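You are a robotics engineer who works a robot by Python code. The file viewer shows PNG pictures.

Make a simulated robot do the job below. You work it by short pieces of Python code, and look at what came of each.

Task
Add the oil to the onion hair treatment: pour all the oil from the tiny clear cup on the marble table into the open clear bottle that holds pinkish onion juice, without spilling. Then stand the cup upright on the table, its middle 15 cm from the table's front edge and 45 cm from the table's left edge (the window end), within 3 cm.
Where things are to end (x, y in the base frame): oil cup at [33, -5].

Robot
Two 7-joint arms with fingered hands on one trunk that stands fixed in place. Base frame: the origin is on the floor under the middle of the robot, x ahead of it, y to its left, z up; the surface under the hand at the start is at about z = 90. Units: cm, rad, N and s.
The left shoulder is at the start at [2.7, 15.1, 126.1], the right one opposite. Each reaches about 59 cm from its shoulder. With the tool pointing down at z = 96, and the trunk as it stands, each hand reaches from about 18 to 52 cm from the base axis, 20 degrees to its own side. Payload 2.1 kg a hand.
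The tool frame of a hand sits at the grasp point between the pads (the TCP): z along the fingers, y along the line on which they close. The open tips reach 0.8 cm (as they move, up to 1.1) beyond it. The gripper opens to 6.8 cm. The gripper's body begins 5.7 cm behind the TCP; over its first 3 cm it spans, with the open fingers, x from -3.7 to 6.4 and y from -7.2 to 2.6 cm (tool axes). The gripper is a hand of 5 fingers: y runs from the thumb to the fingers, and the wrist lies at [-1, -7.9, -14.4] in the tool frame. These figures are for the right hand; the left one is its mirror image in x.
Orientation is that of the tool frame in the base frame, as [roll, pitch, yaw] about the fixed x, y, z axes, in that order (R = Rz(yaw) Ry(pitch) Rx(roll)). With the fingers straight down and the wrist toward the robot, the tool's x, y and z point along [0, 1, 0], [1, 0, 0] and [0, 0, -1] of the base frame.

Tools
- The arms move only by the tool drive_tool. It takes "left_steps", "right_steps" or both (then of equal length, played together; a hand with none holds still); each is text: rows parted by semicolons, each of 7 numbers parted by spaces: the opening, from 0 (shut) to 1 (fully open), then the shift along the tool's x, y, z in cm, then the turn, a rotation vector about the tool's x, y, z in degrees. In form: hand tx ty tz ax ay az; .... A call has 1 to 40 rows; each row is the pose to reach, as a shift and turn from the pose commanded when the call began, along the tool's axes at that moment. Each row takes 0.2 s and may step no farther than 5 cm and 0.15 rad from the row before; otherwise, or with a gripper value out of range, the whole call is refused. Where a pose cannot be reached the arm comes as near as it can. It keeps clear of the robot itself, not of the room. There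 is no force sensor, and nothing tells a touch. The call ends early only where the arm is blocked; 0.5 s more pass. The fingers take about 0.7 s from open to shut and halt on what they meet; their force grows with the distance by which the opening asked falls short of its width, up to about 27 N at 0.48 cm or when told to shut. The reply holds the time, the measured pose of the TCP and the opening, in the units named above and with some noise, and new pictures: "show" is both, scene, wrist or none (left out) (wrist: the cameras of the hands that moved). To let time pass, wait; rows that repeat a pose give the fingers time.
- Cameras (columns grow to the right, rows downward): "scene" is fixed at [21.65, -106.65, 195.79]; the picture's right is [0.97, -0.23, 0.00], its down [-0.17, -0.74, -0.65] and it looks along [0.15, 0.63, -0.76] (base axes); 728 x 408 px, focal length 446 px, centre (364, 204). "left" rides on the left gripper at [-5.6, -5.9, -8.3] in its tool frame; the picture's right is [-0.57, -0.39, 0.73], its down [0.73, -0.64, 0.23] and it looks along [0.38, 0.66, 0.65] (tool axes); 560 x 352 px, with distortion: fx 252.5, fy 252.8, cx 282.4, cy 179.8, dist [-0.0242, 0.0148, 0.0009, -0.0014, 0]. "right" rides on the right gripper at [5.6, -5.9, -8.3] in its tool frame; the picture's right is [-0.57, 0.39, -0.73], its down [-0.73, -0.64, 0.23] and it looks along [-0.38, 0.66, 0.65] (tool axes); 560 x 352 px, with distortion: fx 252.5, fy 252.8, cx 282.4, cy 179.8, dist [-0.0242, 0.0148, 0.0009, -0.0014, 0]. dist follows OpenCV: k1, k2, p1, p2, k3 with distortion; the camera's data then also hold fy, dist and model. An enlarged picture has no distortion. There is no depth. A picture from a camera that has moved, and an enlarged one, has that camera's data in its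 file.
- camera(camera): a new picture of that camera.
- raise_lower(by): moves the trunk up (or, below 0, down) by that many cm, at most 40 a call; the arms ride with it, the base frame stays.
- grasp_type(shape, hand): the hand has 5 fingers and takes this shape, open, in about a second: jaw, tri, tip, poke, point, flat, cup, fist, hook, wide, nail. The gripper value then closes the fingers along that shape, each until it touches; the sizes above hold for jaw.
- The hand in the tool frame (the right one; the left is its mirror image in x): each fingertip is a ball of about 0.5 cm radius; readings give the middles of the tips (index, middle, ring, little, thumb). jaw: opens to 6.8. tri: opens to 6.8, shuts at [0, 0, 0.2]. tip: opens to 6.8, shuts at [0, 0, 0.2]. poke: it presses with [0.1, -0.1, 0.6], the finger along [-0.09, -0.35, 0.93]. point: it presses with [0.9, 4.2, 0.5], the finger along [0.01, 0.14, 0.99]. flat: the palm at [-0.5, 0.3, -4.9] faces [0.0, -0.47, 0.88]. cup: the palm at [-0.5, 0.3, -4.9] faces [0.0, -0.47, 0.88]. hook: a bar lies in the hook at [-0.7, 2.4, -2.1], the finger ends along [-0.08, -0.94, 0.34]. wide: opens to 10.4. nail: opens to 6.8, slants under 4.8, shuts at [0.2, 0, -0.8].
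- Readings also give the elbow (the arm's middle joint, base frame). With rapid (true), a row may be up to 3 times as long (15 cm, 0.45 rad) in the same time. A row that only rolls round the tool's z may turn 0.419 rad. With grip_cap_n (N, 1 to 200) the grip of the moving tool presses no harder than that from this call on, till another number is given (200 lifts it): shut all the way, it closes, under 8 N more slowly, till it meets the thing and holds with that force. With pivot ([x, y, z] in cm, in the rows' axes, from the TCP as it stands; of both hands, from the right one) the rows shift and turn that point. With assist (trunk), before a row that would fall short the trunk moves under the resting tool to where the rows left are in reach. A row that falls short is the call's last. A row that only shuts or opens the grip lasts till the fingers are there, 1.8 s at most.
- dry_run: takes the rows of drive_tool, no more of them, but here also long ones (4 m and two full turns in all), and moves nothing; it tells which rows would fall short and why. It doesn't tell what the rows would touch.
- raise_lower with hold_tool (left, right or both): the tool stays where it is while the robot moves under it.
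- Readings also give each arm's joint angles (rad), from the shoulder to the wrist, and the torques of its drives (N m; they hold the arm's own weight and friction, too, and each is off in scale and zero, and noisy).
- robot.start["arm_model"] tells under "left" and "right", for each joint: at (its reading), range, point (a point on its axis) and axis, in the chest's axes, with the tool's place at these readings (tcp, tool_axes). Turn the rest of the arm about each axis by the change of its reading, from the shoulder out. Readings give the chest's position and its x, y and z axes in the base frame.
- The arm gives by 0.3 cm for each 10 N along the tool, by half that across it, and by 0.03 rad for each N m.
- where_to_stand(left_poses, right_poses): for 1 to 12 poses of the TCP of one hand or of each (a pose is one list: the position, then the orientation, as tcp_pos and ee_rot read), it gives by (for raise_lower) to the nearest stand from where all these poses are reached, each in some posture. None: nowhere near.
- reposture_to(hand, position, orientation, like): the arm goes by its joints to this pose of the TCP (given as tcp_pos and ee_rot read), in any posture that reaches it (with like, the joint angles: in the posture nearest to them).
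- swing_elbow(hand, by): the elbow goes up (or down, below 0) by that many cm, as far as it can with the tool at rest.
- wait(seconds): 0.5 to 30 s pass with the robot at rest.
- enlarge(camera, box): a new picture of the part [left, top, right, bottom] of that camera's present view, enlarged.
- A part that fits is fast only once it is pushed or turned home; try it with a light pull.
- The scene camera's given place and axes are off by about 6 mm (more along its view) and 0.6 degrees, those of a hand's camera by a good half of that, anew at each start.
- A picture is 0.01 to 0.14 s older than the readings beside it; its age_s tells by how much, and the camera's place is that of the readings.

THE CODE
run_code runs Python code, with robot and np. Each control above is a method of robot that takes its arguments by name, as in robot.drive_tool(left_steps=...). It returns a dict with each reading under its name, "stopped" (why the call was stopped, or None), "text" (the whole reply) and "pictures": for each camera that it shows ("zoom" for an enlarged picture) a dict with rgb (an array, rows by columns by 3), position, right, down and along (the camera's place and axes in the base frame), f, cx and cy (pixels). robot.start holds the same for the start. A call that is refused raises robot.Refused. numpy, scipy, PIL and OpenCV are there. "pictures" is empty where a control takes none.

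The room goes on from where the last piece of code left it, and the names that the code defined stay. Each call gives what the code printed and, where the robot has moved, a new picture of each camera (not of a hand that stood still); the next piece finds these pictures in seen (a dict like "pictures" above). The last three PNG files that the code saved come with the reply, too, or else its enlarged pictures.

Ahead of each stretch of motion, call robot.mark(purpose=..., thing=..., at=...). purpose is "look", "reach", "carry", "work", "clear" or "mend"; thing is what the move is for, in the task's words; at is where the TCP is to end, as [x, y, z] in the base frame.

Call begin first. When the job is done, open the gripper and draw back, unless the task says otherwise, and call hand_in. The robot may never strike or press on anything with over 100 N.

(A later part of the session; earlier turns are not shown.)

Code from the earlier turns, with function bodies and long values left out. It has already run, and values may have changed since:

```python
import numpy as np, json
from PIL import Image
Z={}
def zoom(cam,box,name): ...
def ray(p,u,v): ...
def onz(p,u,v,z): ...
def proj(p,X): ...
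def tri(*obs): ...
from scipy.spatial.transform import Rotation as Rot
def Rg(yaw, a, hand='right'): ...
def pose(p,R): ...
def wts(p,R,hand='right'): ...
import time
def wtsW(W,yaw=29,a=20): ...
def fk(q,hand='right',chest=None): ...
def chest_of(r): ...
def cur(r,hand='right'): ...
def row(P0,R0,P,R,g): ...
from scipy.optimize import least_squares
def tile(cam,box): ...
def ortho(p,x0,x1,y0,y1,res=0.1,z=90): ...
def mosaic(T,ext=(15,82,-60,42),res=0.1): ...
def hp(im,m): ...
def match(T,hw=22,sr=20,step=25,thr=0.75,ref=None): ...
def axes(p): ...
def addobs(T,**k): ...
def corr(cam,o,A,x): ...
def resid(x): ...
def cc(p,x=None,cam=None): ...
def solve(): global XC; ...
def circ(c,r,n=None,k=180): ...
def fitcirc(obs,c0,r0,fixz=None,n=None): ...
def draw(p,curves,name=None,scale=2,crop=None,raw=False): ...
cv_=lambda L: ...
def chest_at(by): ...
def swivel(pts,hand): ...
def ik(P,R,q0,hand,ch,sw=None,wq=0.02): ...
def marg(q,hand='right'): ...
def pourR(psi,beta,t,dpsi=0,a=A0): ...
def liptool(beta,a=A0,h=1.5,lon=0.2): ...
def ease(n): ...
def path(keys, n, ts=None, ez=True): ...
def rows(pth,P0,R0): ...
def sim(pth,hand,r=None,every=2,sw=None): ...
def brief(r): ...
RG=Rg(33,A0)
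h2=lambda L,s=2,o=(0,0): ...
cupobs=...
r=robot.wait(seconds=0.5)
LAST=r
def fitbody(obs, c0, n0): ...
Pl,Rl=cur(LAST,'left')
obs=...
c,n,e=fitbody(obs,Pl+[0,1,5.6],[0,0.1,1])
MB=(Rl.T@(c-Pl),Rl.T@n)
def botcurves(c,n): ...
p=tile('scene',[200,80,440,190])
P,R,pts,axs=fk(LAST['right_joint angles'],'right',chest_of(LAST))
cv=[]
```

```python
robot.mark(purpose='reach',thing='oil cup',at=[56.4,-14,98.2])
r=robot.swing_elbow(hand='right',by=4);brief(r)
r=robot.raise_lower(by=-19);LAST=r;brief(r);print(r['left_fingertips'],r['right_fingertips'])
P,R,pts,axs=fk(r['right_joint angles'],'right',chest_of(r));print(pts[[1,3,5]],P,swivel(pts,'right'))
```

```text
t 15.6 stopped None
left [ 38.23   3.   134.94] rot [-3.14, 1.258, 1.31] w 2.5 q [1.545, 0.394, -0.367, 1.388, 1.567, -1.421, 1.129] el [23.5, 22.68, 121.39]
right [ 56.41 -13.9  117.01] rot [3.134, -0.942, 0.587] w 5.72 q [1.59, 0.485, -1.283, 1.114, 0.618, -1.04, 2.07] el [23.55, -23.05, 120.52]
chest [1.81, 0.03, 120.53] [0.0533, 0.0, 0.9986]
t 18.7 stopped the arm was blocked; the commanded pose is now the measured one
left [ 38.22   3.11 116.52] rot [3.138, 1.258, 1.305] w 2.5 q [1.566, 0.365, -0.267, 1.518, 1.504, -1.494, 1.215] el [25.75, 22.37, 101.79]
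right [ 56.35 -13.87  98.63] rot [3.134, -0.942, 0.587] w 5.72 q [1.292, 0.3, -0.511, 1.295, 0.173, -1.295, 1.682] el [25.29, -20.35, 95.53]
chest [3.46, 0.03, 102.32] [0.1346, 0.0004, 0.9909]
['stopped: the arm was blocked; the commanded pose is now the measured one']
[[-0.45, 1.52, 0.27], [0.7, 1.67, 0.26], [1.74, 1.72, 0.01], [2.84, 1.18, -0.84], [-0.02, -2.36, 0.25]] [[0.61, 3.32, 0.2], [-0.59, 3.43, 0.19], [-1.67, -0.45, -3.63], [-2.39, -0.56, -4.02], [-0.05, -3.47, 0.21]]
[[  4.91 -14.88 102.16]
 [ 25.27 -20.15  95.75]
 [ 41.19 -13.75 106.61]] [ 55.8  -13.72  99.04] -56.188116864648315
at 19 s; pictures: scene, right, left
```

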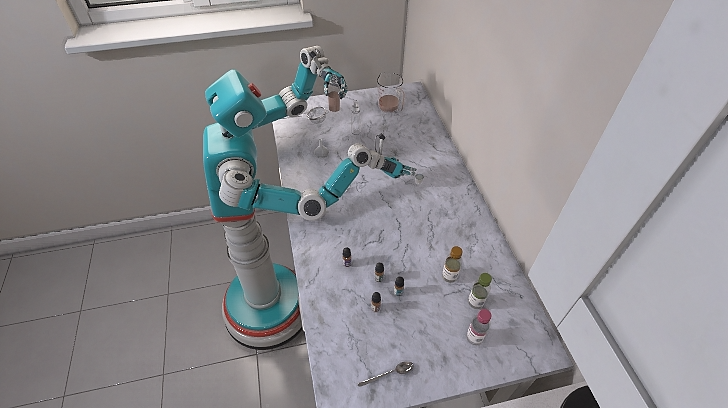

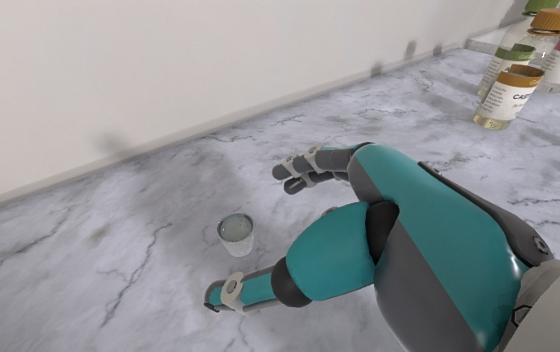

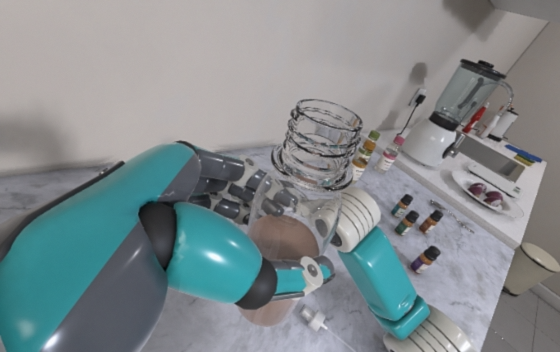

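```python
print(LAST['text'])
p=zoom('scene',[265,165,385,235],'el');p['cam']='scene'
p=zoom('left',[280,270,420,352],'el2');p['cam']='left'
p=zoom('right',[205,205,265,265],'cr2');p['cam']='right'
lowest=pts[3][2]-4.5*abs(axs[3][2])-3.7*np.sqrt(1-axs[3][2]**2);print('elbow lowest (model)',lowest)
```

```text
t: 18.7
left_tcp_pos: [38.22, 3.11, 116.52]
left_ee_rot: [3.138, 1.258, 1.305]
left_width: 2.5
left_shape: jaw
left_fingertips: [[-0.45, 1.52, 0.27], [0.7, 1.67, 0.26], [1.74, 1.72, 0.01], [2.84, 1.18, -0.84], [-0.02, -2.36, 0.25]]
left_joint angles: [1.566, 0.365, -0.267, 1.518, 1.504, -1.494, 1.215]
left_joint torques: [6.38, 0.1, 1.19, 1.23, 0.1, 0.39, 0.17]
left_elbow: [25.75, 22.37, 101.79]
right_tcp_pos: [56.35, -13.87, 98.63]
right_ee_rot: [3.134, -0.942, 0.587]
right_width: 5.72
right_shape: tri
right_fingertips: [[0.61, 3.32, 0.2], [-0.59, 3.43, 0.19], [-1.67, -0.45, -3.63], [-2.39, -0.56, -4.02], [-0.05, -3.47, 0.21]]
right_joint angles: [1.292, 0.3, -0.511, 1.295, 0.173, -1.295, 1.682]
right_joint torques: [4.68, 0.52, 1.1, 1.49, -0.16, 0.15, 0.03]
right_elbow: [25.29, -20.35, 95.53]
trunk travel left (down, up): [-26.1, 64.2]
chest position: [3.46, 0.03, 102.32]
chest axes: [[0.9909, 0.0, -0.1346], [-0.0001, 1.0, -0.0004], [0.1346, 0.0004, 0.9909]]
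stopped: the arm was blocked; the commanded pose is now the measured one
el (408, 728, 3) {'position': array([  21.65, -106.65,  195.79]), 'right': array([ 0.97, -0.23,  0.  ]), 'down': array([-0.17, -0.74, -0.65]), 'along': array([ 0.15,  0.63, -0.76]), 'f': 2599.6, 'cx': 591.3, 'cy': 227.3, 'age_s': 0.121}
el2 (350, 560, 3) {'position': array([ 34.11,  10.53, 124.26]), 'right': array([-0.6 , -0.74,  0.31]), 'down': array([-0.62,  0.17, -0.77]), 'along': array([ 0.51, -0.65, -0.56]), 'f': 998.9, 'cx': 9.0, 'cy': -346.9, 'age_s': 0.054}
cr2 (350, 560, 3) {'position': array([ 50.22, -10.79, 107.96]), 'right': array([-0.56, -0.83, -0.03]), 'down': array([-0.56,  0.4 , -0.73]), 'along': array([ 0.62, -0.39, -0.68]), 'f': 1470.7, 'cx': 556.6, 'cy': -146.9, 'age_s': 0.034}
elbow lowest (model) 90.17825086122187
at 19 s; pictures: el.png, el2.png, cr2.png
```

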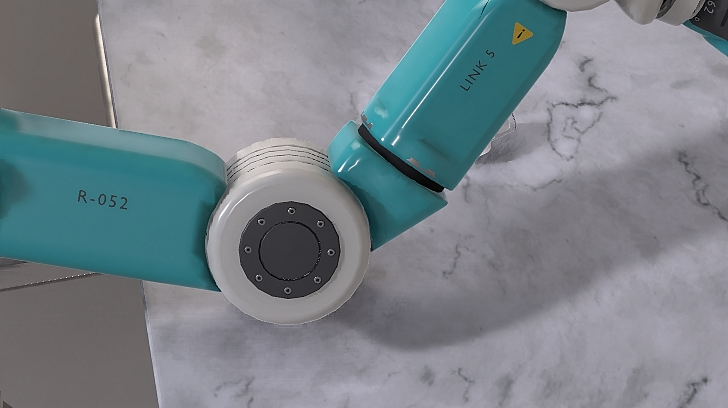

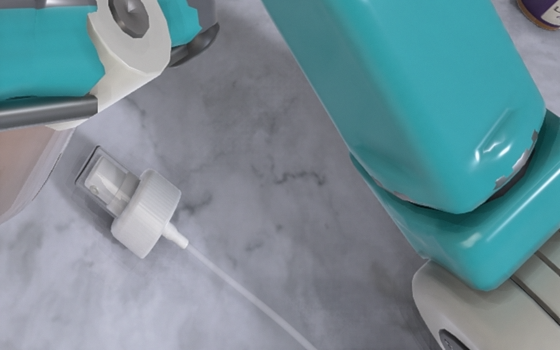

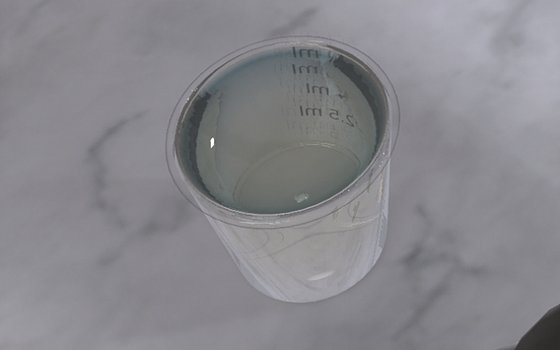

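```python
RT=[tile('right',b) for b in ([0,100,280,275],[0,180,270,350],[250,40,520,200])]
addobs(RT,thr=0.7,step=15);solve();zt=XC[18]
cupobs2=[(Z['cr2'],[(166,153),(400,108),(305,36),(257,229),(205,68),(372,58),(365,186),(190,204)])]
v,e=fitcirc(cupobs+cupobs2,[61.6,-14,92.6],1.5);print('cup',v,e)
v2,e=fitcirc(cupobs2+cupobs[3:],[61.6,-14,92.6],1.5);print('cup near views',v2,e);CUP=v2[:3]
draw(Z['cr2'],[circ(CUP,1.5,k=40),circ([*CUP[:2],zt],1.05,k=30)],'m1',scale=2)
print('pump now',onz(cc(Z['el2']),146,213,91.25),onz(cc(Z['el2']),186,244,91.35))
ch=chest_of(LAST);q0=np.array(LAST['right_joint angles']);Pr,Rr=cur(LAST)
dP=Pr-fk(q0,'right',ch)[0];print('model offset',dP)
PRE=np.array([58.8,-15.0,97.0])
for sw in (0,15):
    q1,e,pts=ik(PRE-dP,RG,np.array([1.7,.4,-1.6,1,.8,-.8,2.1]),'right',ch,sw);print(sw,q1,e,pts[3])
    for s_ in np.linspace(0,1,6):
        P,R,pts,axs=fk(q0+(q1-q0)*s_,'right',ch);print('  ',P+dP,'%.1f'%np.degrees(Rot.from_matrix(RG.T@R).magnitude()),pts[3])
    q2,e,pts=ik(np.array([61.4,-14.2,91.5])-dP,RG,q1,'right',ch);print('  grasp',q2,e,pts[3],pts[5])
```

```text
right 174
scene [-0.27  0.2  -0.37 -0.16  0.07 -0.24] right [ 0.31  0.18 -0.34  0.09  0.1   0.2 ] left [ 0.21  0.14 -0.12  0.02  0.03  0.35] zt 90.00694919341443 
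sd [0.12 0.07 0.16 0.02 0.05 0.05 0.05 0.05 0.06 0.07 0.07 0.07 0.05 0.07 0.06 0.07 0.08 0.08 0.07] rms 0.38023057904665186
[[ 0.01  0.01 -0.06  0.02 -0.02 -0.02]
 [-0.   -0.02 -0.02 -0.01 -0.03 -0.07]
 [-0.01 -0.04  0.05 -0.05 -0.13  0.07]
 [ 0.02  0.04 -0.    0.06  0.04  0.01]
 [-0.02  0.03  0.01  0.09  0.05  0.07]
 [-0.03  0.02  0.03 -0.    0.01 -0.03]
 [ 0.01 -0.03  0.02  0.05 -0.04 -0.03]]
cup [ 61.58 -14.08  92.55   1.51] 0.13147004319786113
cup near views [ 61.58 -14.1   92.55   1.52] 0.10711903842918158
pump now [ 36.81 -12.33  91.25] [ 35.28 -12.8   91.35]
model offset [ 0.55 -0.15 -0.41]
0 [ 1.78  0.5  -1.57  1.05  0.76 -0.89  2.18] 1.0566625584857984e-05 [ 25.22 -23.19 103.68]
   [ 56.35 -13.87  98.63] 0.5 [ 25.27 -20.15  95.75]
   [ 56.92 -11.47  99.08] 4.5 [ 25.62 -20.6   97.48]
   [ 57.37 -10.33  98.8 ] 6.5 [ 25.78 -21.12  99.14]
   [ 57.84 -10.57  98.14] 6.3 [ 25.76 -21.72 100.73]
   [ 58.34 -12.16  97.44] 4.1 [ 25.57 -22.41 102.24]
   [ 58.8 -15.   97. ] 0.0 [ 25.22 -23.19 103.68]
  grasp [ 1.64  0.29 -1.58  0.64  0.75 -0.66  2.12] 6.303744768830449e-05 [ 26.54 -18.63 100.86] [ 46.29 -14.07  99.57]
15 [ 1.92  0.49 -1.87  1.05  0.9  -0.79  2.3 ] 1.2338374092832305e-05 [ 25.06 -22.91 105.82]
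   [ 56.35 -13.87  98.63] 0.5 [ 25.27 -20.15  95.75]
   [ 56.87 -10.03  99.41] 6.6 [ 25.77 -20.42  97.95]
   [57.2  -8.14 98.97] 9.7 [ 25.98 -20.81 100.05]
   [57.64 -8.41 98.  ] 9.4 [ 25.93 -21.35 102.07]
   [ 58.24 -10.78  97.16] 6.1 [ 25.62 -22.05 103.99]
   [ 58.8 -15.   97. ] 0.0 [ 25.06 -22.91 105.82]
  grasp [ 1.73  0.28 -1.86  0.64  0.92 -0.59  2.22] 6.779071451088035e-05 [ 26.61 -18.46 101.97] [ 46.29 -14.07  99.57]
at 19 s; pictures: m1.png
```

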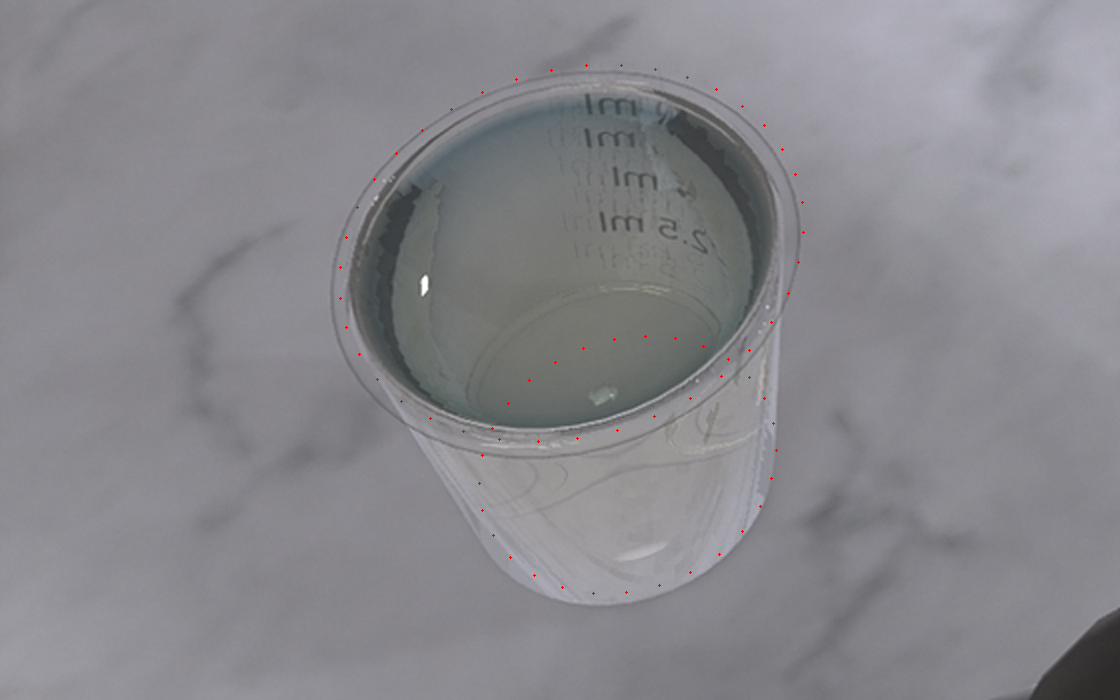

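```python
PRE=np.array([58.8,-14.8,98.0])
q1,e,pts=ik(PRE-dP,RG,np.array([1.7,.4,-1.6,1,.8,-.8,2.1]),'right',ch,5)
robot.mark(purpose='mend',thing='oil cup',at=[float(v) for v in PRE])
ps=pose(PRE,RG)
r=robot.reposture_to(hand='right',position=ps[:3],orientation=ps[3:],like=[float(v) for v in q1]);LAST=r;brief(r);print(q1,r['right_joint torques'],r['right_fingertips'])
```

```text
t 21.3 stopped None
left [ 38.18   3.06 116.52] rot [3.138, 1.258, 1.305] w 2.62 q [1.552, 0.368, -0.267, 1.531, 1.504, -1.491, 1.213] el [25.51, 22.32, 101.84]
right [ 58.78 -14.77  98.08] rot [3.134, -0.941, 0.585] w 5.72 q [1.778, 0.496, -1.55, 1.049, 0.752, -0.904, 2.162] el [24.8, -23.3, 103.9]
chest [3.48, 0.05, 102.53] [0.1327, 0.0, 0.9912]
[ 1.85  0.49 -1.67  1.04  0.83 -0.87  2.2 ] [6.7, 0.05, 2.13, 0.03, -0.19, 0.09, 0.03] [[0.61, 3.32, 0.2], [-0.59, 3.43, 0.19], [-1.67, -0.45, -3.63], [-2.39, -0.56, -4.02], [-0.05, -3.47, 0.21]]
at 21 s; pictures: scene, right
```

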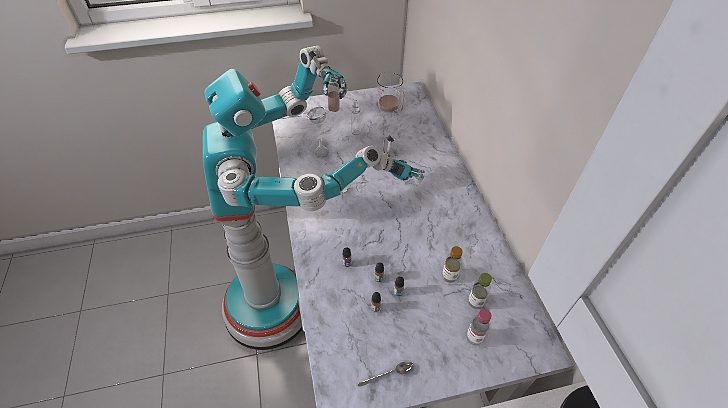

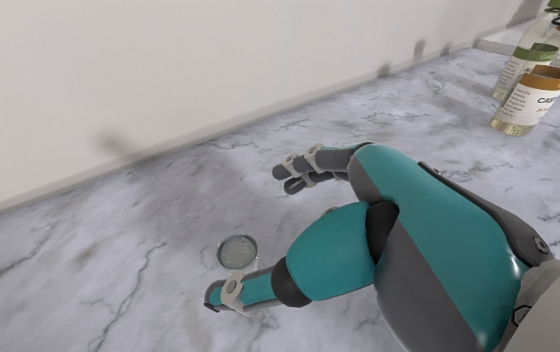

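```python
hR=np.array([np.cos(np.radians(33)),np.sin(np.radians(33)),0]);yR=RG[:,1]
GR=np.array([*CUP[:2],zt+1.52])-0.19*hR+0.08*yR
Pr,Rr=cur(LAST)
pr=path([(Pr,Rr,0.85),(GR-0.7*hR+[0,0,2.8],RG,0.74),(GR,RG,0.68)],10)
sr=rows(pr,Pr,Rr);print(GR,robot.dry_run(right_steps=sr)['text'])
p=tile('right',[205,215,275,280]);Z['cr3']=p
draw(p,[circ(CUP,1.5,k=40),circ([*CUP[:2],zt],1.05,k=30)],'m1',scale=2);
```

```text
rows 10 max step 0.96 cm 0.001 rad
[ 61.47 -14.27  91.53] every row is in reach
right fingertips at the last pose, as now bent (base frame): [[63.7, -16.8, 91.8], [63.2, -17.2, 90.8], [58.0, -15.9, 92.3], [57.3, -16.3, 91.9], [59.7, -11.2, 91.3]]
at 21 s; pictures: scene, m1.png
```

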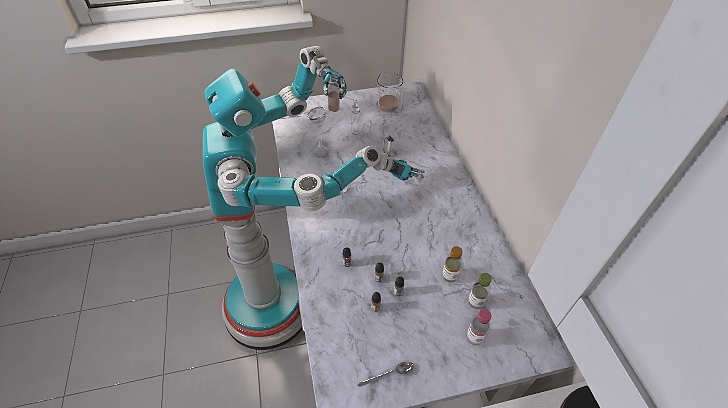

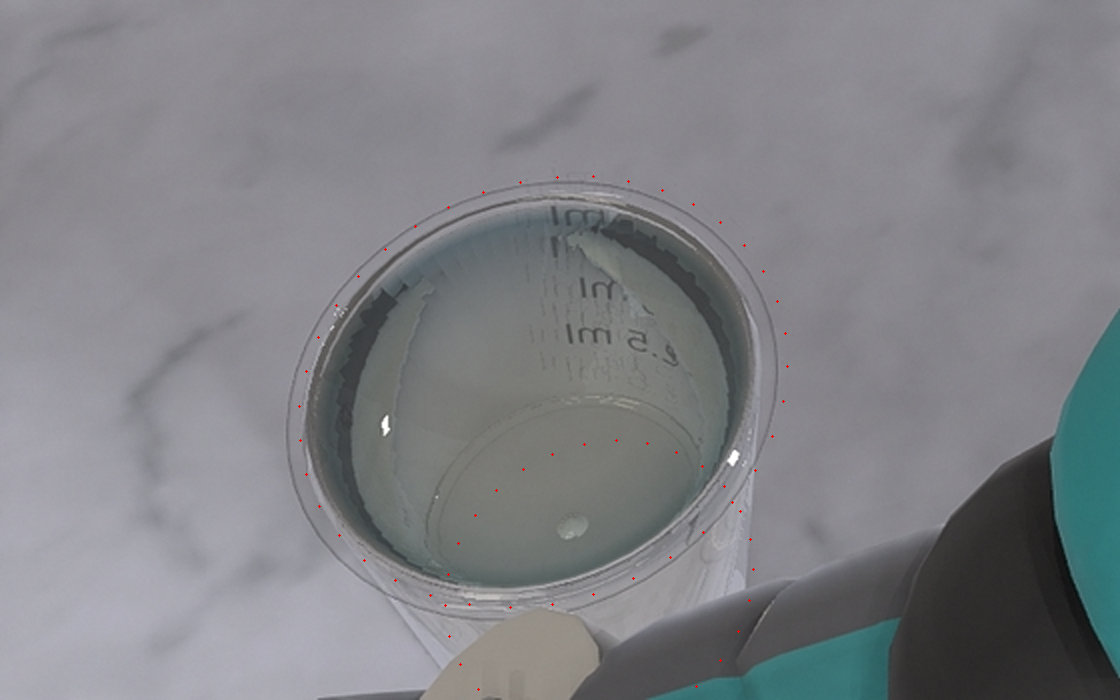

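```python
cupobs3=[(Z['cr3'],h2([(287,435),(778,370),(570,181),(480,619),(350,275),(720,235),(720,515),(330,535)]))]
v2,e=fitcirc(cupobs2+cupobs3+cupobs[3:4],[61.6,-14,92.6],1.5,fixz=92.55);print(v2,e);CUP=np.array([v2[0],v2[1],92.55])
GR=np.array([*CUP[:2],zt+1.55])-0.19*hR+0.08*yR
pr=path([(Pr,Rr,0.85),(GR-0.7*hR+[0,0,2.8],RG,0.74),(GR,RG,0.68)],10)
robot.mark(purpose='reach',thing='oil cup',at=[float(v) for v in GR])
r=robot.drive_tool(right_steps=rows(pr,Pr,Rr));LAST=r;brief(r);print(GR,r['right_fingertips'])
P,R=cur(r);print('cup rel (lon,lat,h)',(CUP-P)@hR,(CUP-P)@yR,P[2]-zt)
cv=[circ(CUP,1.51,k=40),circ([*CUP[:2],zt],1.05,k=30)]+[circ(P+R@np.array(f),0.5,k=16) for f in np.array(r['right_fingertips'])[[0,1,4]]]
p=tile('right',[180,130,340,320]);Z['cr4']=p;draw(p,cv,'m1',scale=3,crop=(120,0,440,350))
p=tile('scene',[385,155,445,200]);Z['cs4']=p;draw(p,cv,'m2',scale=2)
p=tile('left',[120,150,260,260]);draw(p,cv,'m3',scale=2);
```

```text
[ 61.56 -14.04  92.6    1.52] 0.10012810486066703
rows 10 max step 0.96 cm 0.001 rad
t 23.9 stopped None
left [ 38.18   3.09 116.51] rot [3.138, 1.258, 1.305] w 2.52 q [1.552, 0.368, -0.265, 1.531, 1.504, -1.491, 1.213] el [25.69, 22.0, 101.57]
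right [ 61.7  -14.28  91.38] rot [-3.136, -0.946, 0.567] w 4.55 q [1.616, 0.246, -1.532, 0.555, 0.733, -0.63, 2.08] el [26.6, -18.1, 100.73]
chest [3.49, 0.07, 102.53] [0.1329, 0.0002, 0.9911]
["right joints allow a turn about the tool's z of: [0.0, -0.873]"]
[ 61.44 -14.21  91.56] [[0.64, 2.81, 0.14], [-0.55, 2.78, 0.3], [-1.67, -0.45, -3.63], [-2.39, -0.56, -4.02], [0.09, -2.84, 0.23]]
cup rel (lon,lat,h) 0.014449433561620522 -0.2783036578874925 1.3730508065855673
at 24 s; pictures: scene, right, m1.png, m2.png, m3.png
```

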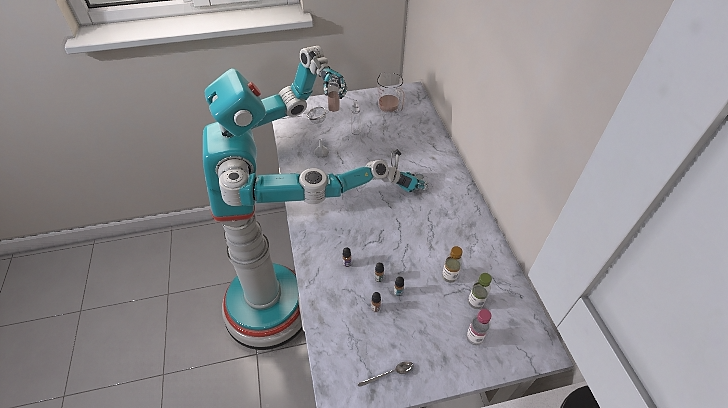

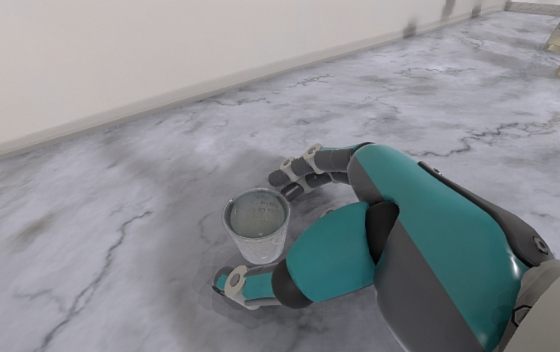

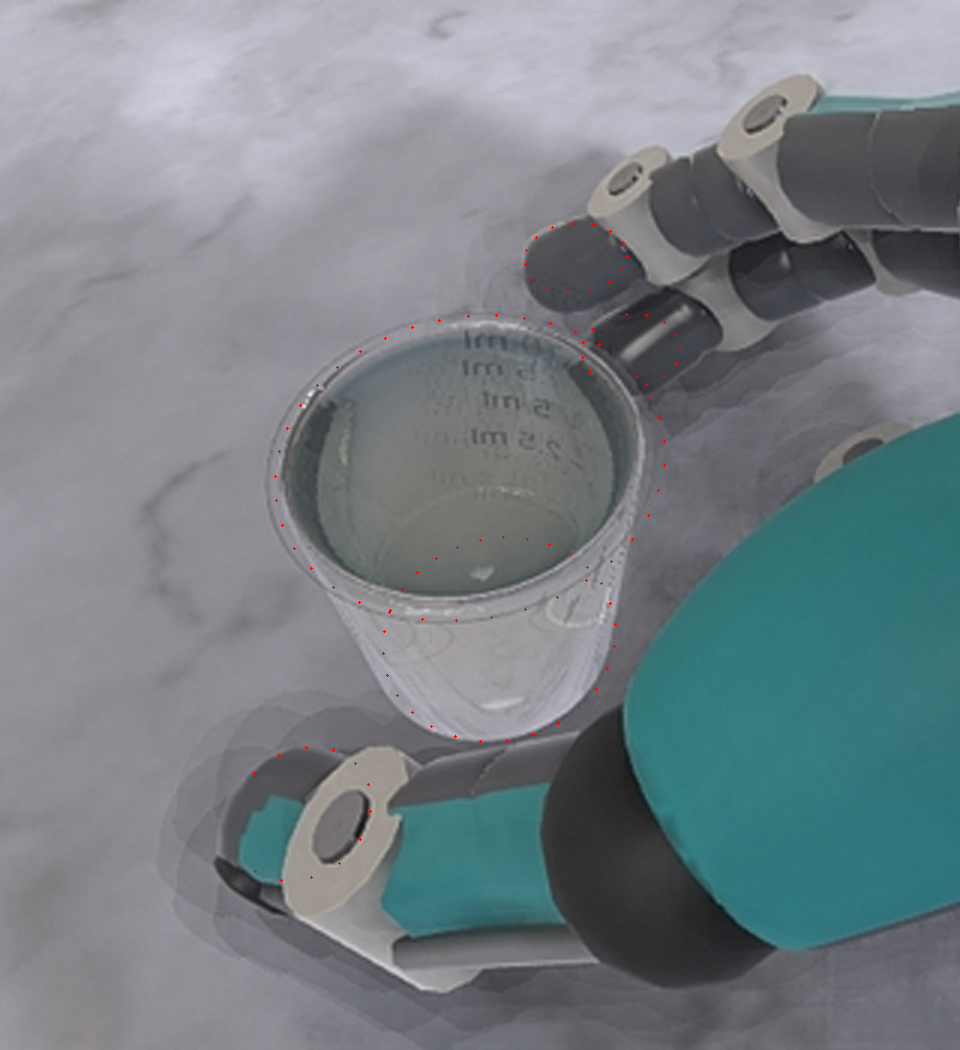

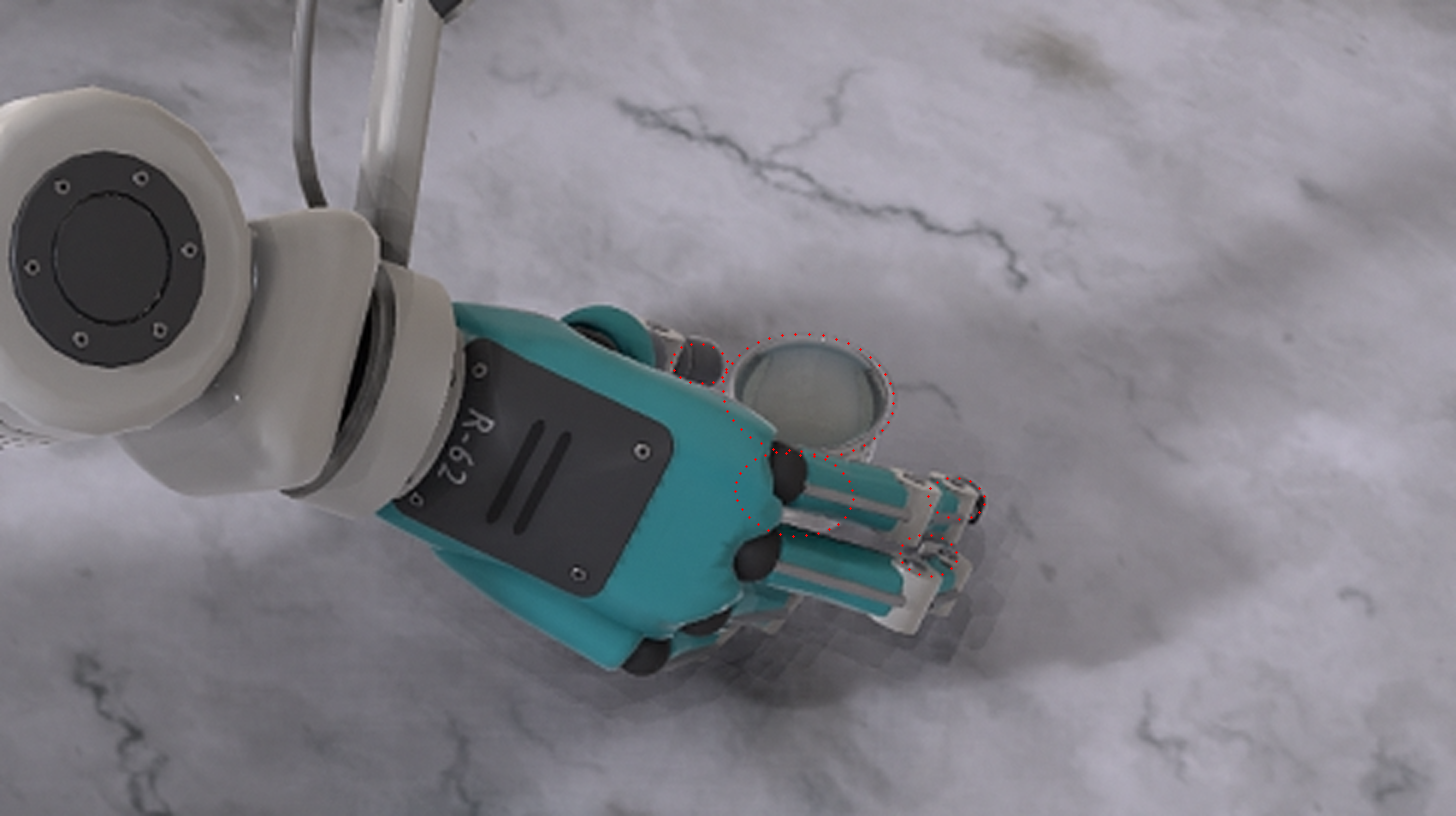

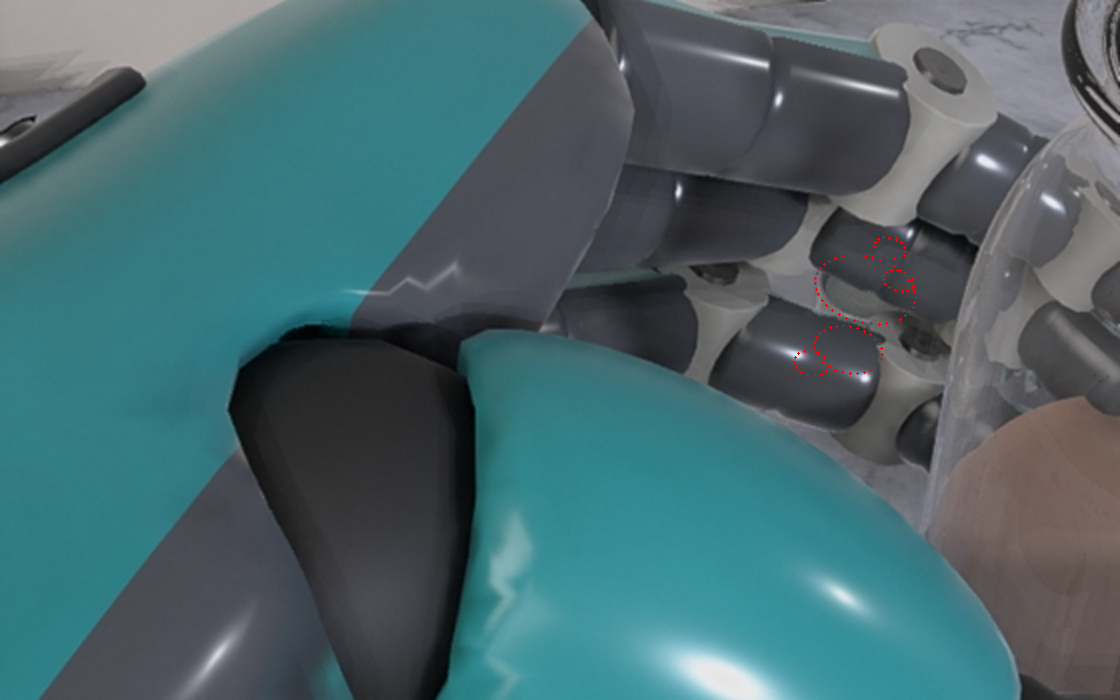

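```python
Pr,Rr=cur(LAST)
tgt=Pr-0.19*hR-0.22*yR+[0,0,0.12]
robot.mark(purpose='reach',thing='oil cup',at=[float(v) for v in tgt])
r=robot.drive_tool(right_steps=rows(path([(Pr,Rr,0.68),(tgt,Rr,0.52)],3),Pr,Rr));LAST=r;brief(r);print(tgt,r['right_fingertips'])
P,R=cur(r);print('cup rel (lon,lat,h)',(CUP-P)@hR,(CUP-P)@yR,P[2]-zt)
def gaps(r):
    P,R=cur(r)
    for k in(0,1,4):
        f=P+R@np.array(r['right_fingertips'][k]);hh=f[2]-zt;print(k,'h %.2f lon %.2f gap %.2f'%(hh,(f-CUP)@hR,np.linalg.norm((f-CUP)[:2])-0.5-(1.05+0.31*hh/2.5)))
gaps(r)
cv=[circ(CUP,1.51,k=40),circ([*CUP[:2],zt],1.05,k=30)]+[circ(P+R@np.array(f),0.5,k=16) for f in np.array(r['right_fingertips'])[[0,1,4]]]
p=tile('right',[180,130,340,320]);Z['cr5']=p;draw(p,cv,'m1',scale=3,crop=(120,0,440,350));
```

```text
rows 3 max step 0.14 cm 0.000 rad
t 26.1 stopped None
left [ 38.17   3.07 116.51] rot [3.138, 1.258, 1.305] w 2.55 q [1.552, 0.368, -0.265, 1.531, 1.504, -1.491, 1.213] el [25.69, 22.0, 101.57]
right [ 61.03 -14.18  91.57] rot [-3.136, -0.946, 0.567] w 3.53 q [1.621, 0.307, -1.541, 0.689, 0.681, -0.686, 2.157] el [26.41, -18.9, 100.85]
chest [3.48, 0.06, 102.53] [0.1328, 0.0001, 0.9911]
["right joints allow a turn about the tool's z of: [0.175, -0.873]"]
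[ 61.42 -14.2   91.5 ] [[0.64, 2.22, 0.32], [-0.63, 2.2, 0.36], [-1.61, -0.5, -3.74], [-2.41, -0.51, -3.94], [0.03, -2.32, 0.21]]
cup rel (lon,lat,h) 0.5218948105835536 0.17047155236711867 1.563050806585565
0 h 1.89 lon 0.10 gap 0.27
1 h 0.83 lon -0.61 gap 0.46
4 h 1.47 lon -0.32 gap 0.78
at 26 s; pictures: scene, right, m1.png
```

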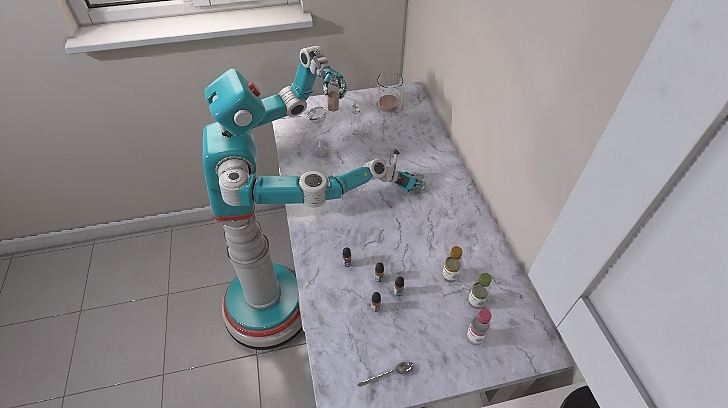

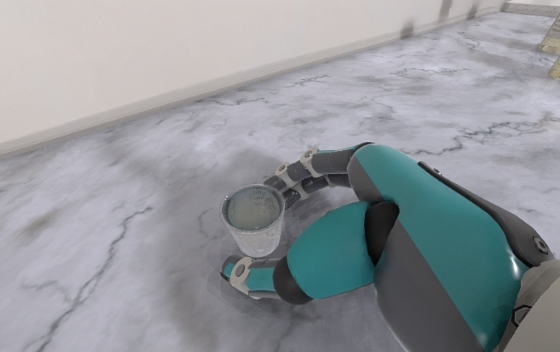

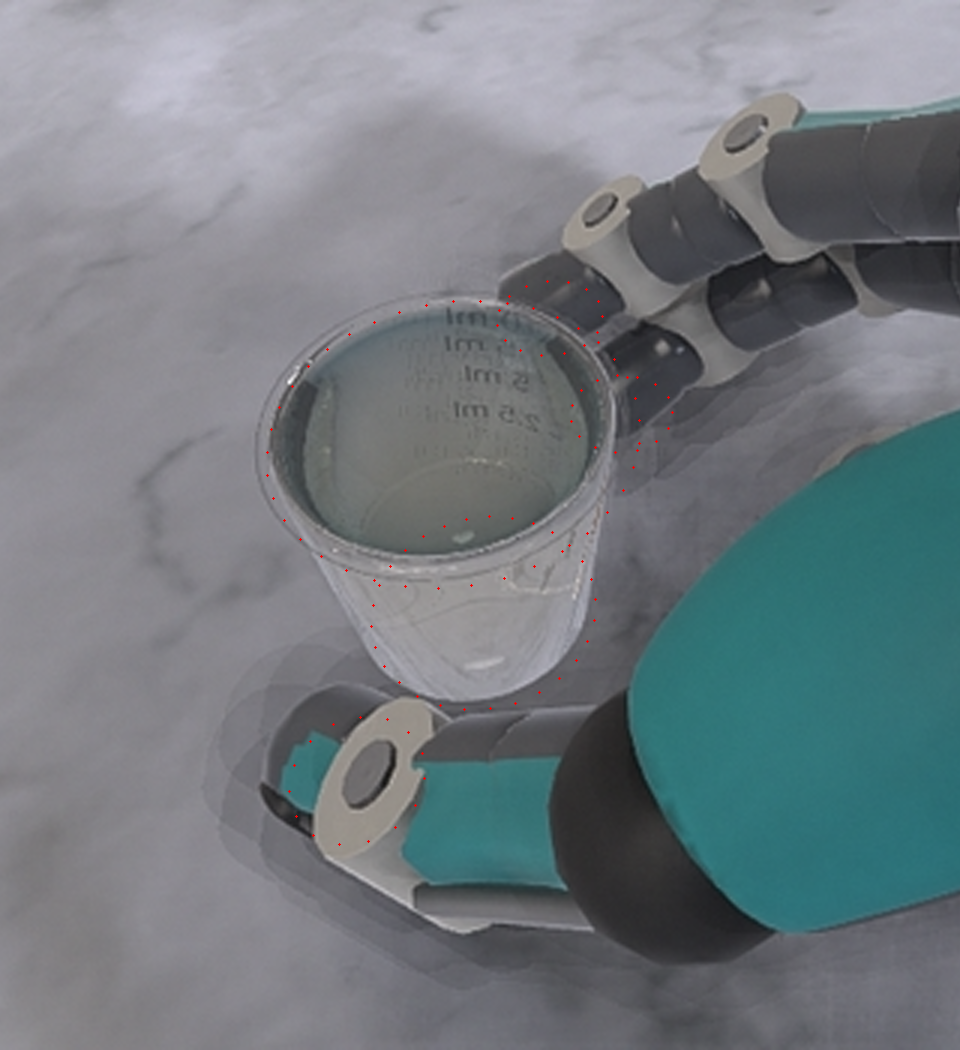

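```python
def camtool(r,h):
    p=r['pictures'][h];P,R=cur(r,h);return R.T@(np.array(p['position'])-P),R.T@axes(p)
CT={h:camtool(robot.start,h) for h in('left','right')};print(CT)
def intool(p,h=None):
    h=h or p['cam'];o,A=CT[h];q=dict(p);q.update(position=o,right=A[:,0],down=A[:,1],along=A[:,2]);return q
def withpose(p,P,R):
    o,A=CT[p['cam']];q=dict(p);A=R@A;q.update(position=P+R@o,right=A[:,0],down=A[:,1],along=A[:,2]);return q
def toolpose(p):
    o,A=CT[p['cam']];R=axes(p)@A.T;return np.array(p['position'])-R@o,R
for i in range(4):
    p=dict(robot.camera(camera='right')['pictures']['right']);p['cam']='right';P,R=toolpose(p);print(P,Rot.from_matrix(RG.T@R).as_rotvec(degrees=True))
for k in('cr4','cr5'):P,R=toolpose(Z[k]);print(k,P,Rot.from_matrix(RG.T@R).as_rotvec(degrees=True))
p=tile('right',[210,175,300,265]);Z['cr6']=p
draw(p,[],'m1',scale=3,crop=(100,0,460,350));
```

```text
{'left': (array([-5.54, -5.91, -8.25]), array([[-0.57,  0.73,  0.38],
       [-0.39, -0.64,  0.66],
       [ 0.73,  0.23,  0.65]])), 'right': (array([ 5.51, -5.8 , -8.26]), array([[-0.57, -0.73, -0.38],
       [ 0.39, -0.64,  0.66],
       [-0.73,  0.23,  0.65]]))}
[ 61.15 -14.04  91.74] [-0.17  0.1   0.24]
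[ 61.15 -14.04  91.74] [-0.17  0.1   0.24]
[ 61.15 -14.04  91.74] [-0.17  0.1   0.24]
[ 61.15 -14.04  91.74] [-0.17  0.1   0.24]
cr4 [ 61.62 -14.13  91.5 ] [-0.24  0.15  0.36]
cr5 [ 61.15 -14.04  91.74] [-0.17  0.1   0.24]
at 26 s; pictures: m1.png
```

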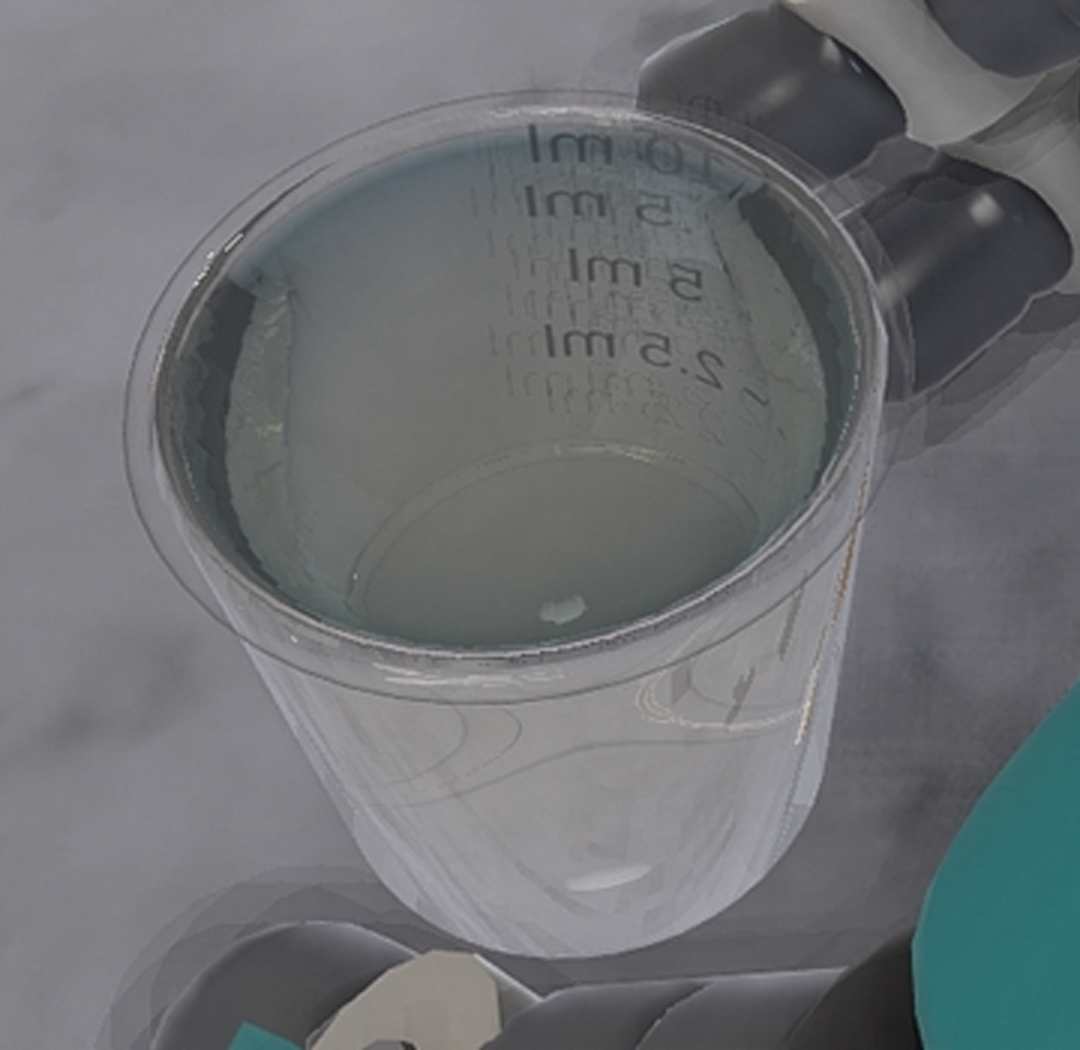

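```python
P4=np.array([61.7,-14.28,91.38]);R4=Rot.from_euler('xyz',[-3.136,-0.946,0.567]).as_matrix()
CT['right']=(R4.T@(Z['cr4']['position']-P4),R4.T@axes(Z['cr4']));print(CT['right'][0])
Pr,Rr=cur(LAST)
robot.mark(purpose='reach',thing='oil cup',at=[61.4,-14.2,91.5])
r=robot.drive_tool(right_steps=rows(path([(Pr,Rr,0.52),(Pr+[0.15,0,0],Rr,0.52)],2),Pr,Rr));LAST=r;brief(r);print(r['right_fingertips'])
P,R=cur(r);print('cup rel (lon,lat,h)',(CUP-P)@hR,(CUP-P)@yR,P[2]-zt);gaps(r)
cv=[circ(CUP,1.51,k=40),circ([*CUP[:2],zt],1.05,k=30)]+[circ(P+R@np.array(f),0.5,k=16) for f in np.array(r['right_fingertips'])[[0,1,4]]]
p=tile('right',[180,130,340,320]);Z['cr7']=p;print(toolpose(p)[0]);draw(withpose(p,P,R),cv,'m1',scale=3,crop=(120,0,440,350));
```

```text
[ 5.63 -5.99 -8.3 ]
rows 2 max step 0.08 cm 0.000 rad
t 26.8 stopped None
left [ 38.18   3.08 116.51] rot [3.138, 1.258, 1.305] w 2.55 q [1.552, 0.368, -0.267, 1.531, 1.504, -1.491, 1.213] el [25.69, 22.0, 101.57]
right [ 61.33 -14.21  91.64] rot [-3.136, -0.946, 0.567] w 3.53 q [1.621, 0.291, -1.538, 0.654, 0.695, -0.672, 2.136] el [26.42, -18.75, 101.08]
chest [3.49, 0.07, 102.53] [0.1329, 0.0002, 0.9911]
["right joints allow a turn about the tool's z of: [0.175, -0.873]"]
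[[0.64, 2.22, 0.32], [-0.63, 2.2, 0.36], [-1.61, -0.5, -3.74], [-2.41, -0.51, -3.94], [0.03, -2.32, 0.21]]
cup rel (lon,lat,h) 0.28663281125038015 -0.018080275175751545 1.6330508065855724
0 h 1.96 lon 0.34 gap 0.47
1 h 0.90 lon -0.37 gap 0.58
4 h 1.54 lon -0.09 gap 0.56
[ 61.37 -14.34  91.56]
at 27 s; pictures: scene, m1.png
```

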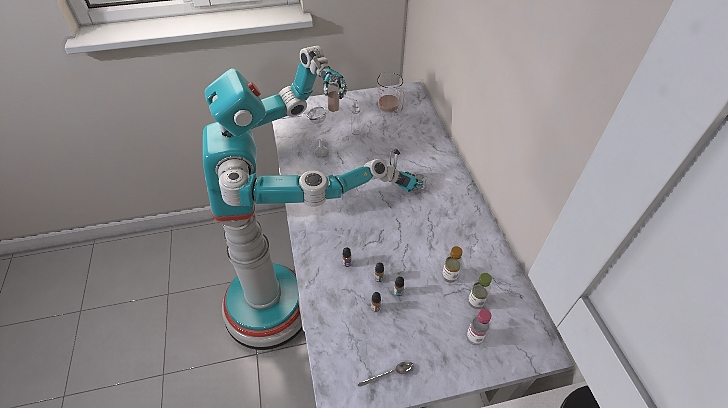

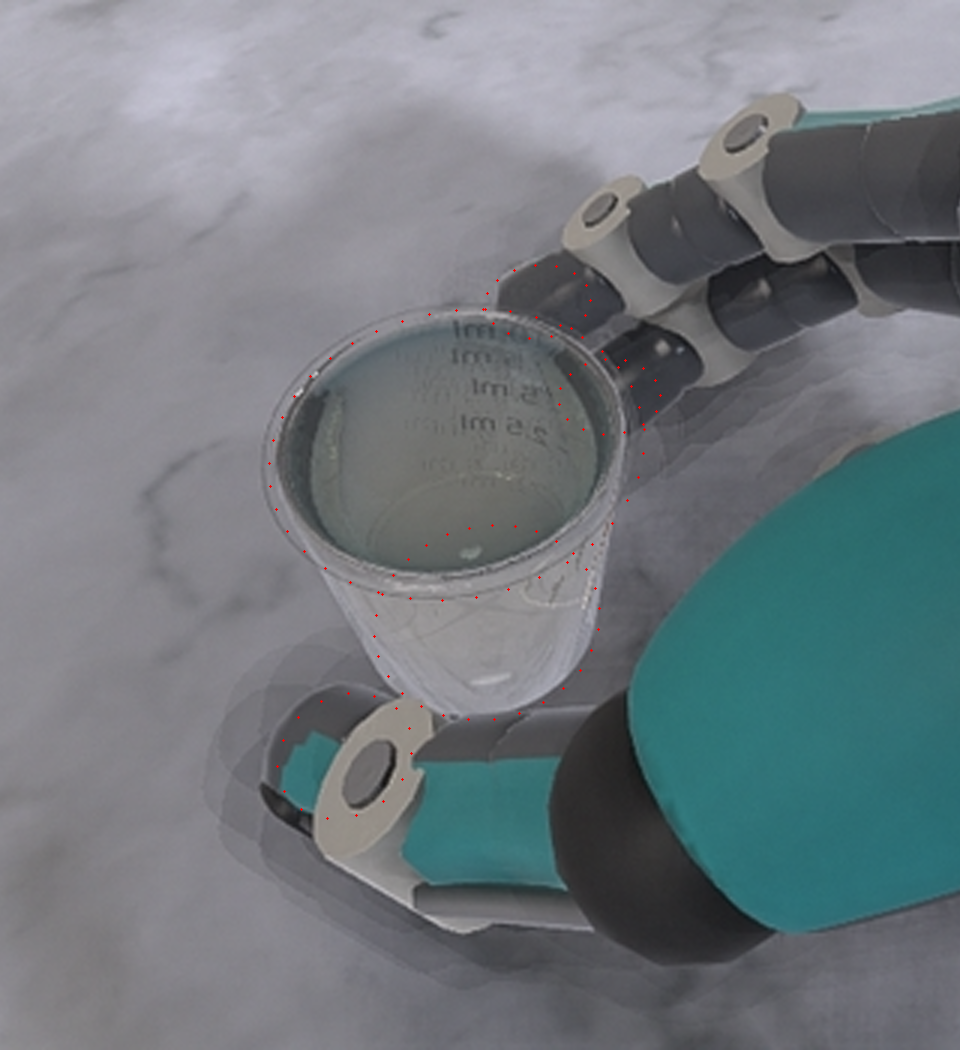

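```python
Pr,Rr=cur(LAST);t_=Pr+[0.05,0,-0.1]
r=robot.drive_tool(right_steps=rows([(t_,Rr,0.52),(t_,Rr,0)],Pr,Rr),grip_cap_n=3);LAST=r;brief(r);print(r['right_fingertips'],r['left_fingertips'])
P,R=cur(r);gaps(r)
cv=[circ(CUP,1.51,k=40),circ([*CUP[:2],zt],1.05,k=30)]
p=tile('right',[210,175,300,265]);Z['cr8']=p;draw(withpose(p,P,R),cv,'m1',scale=3,crop=(100,0,460,350))
p=tile('scene',[400,165,440,195]);Z['cs8']=p;draw(p,cv,'m2',scale=2);
```

```text
rows 2 max step 0.11 cm 0.000 rad
t 28.1 stopped None
left [ 38.19   3.09 116.51] rot [3.138, 1.258, 1.305] w 2.6 q [1.552, 0.368, -0.267, 1.531, 1.504, -1.491, 1.213] el [25.69, 22.0, 101.57]
right [ 61.37 -14.21  91.5 ] rot [-3.136, -0.946, 0.567] w 2.14 q [1.618, 0.278, -1.534, 0.625, 0.703, -0.658, 2.122] el [26.38, -18.81, 100.62]
chest [3.49, 0.07, 102.53] [0.1329, 0.0002, 0.9911]
["right joints allow a turn about the tool's z of: [0.175, -0.873]"]
[[0.68, 1.44, 0.16], [-0.5, 1.31, 0.3], [-1.61, -0.5, -3.74], [-2.48, -0.46, -4.15], [0.03, -1.76, 0.18]] [[-0.4, 1.46, 0.32], [0.68, 1.59, 0.23], [1.79, 1.69, 0.13], [2.84, 1.18, -0.84], [0.13, -2.31, 0.14]]
0 h 1.95 lon 0.27 gap -0.28
1 h 0.91 lon -0.31 gap -0.28
4 h 1.42 lon -0.08 gap -0.00
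at 29 s; pictures: scene, right, m1.png, m2.png
```

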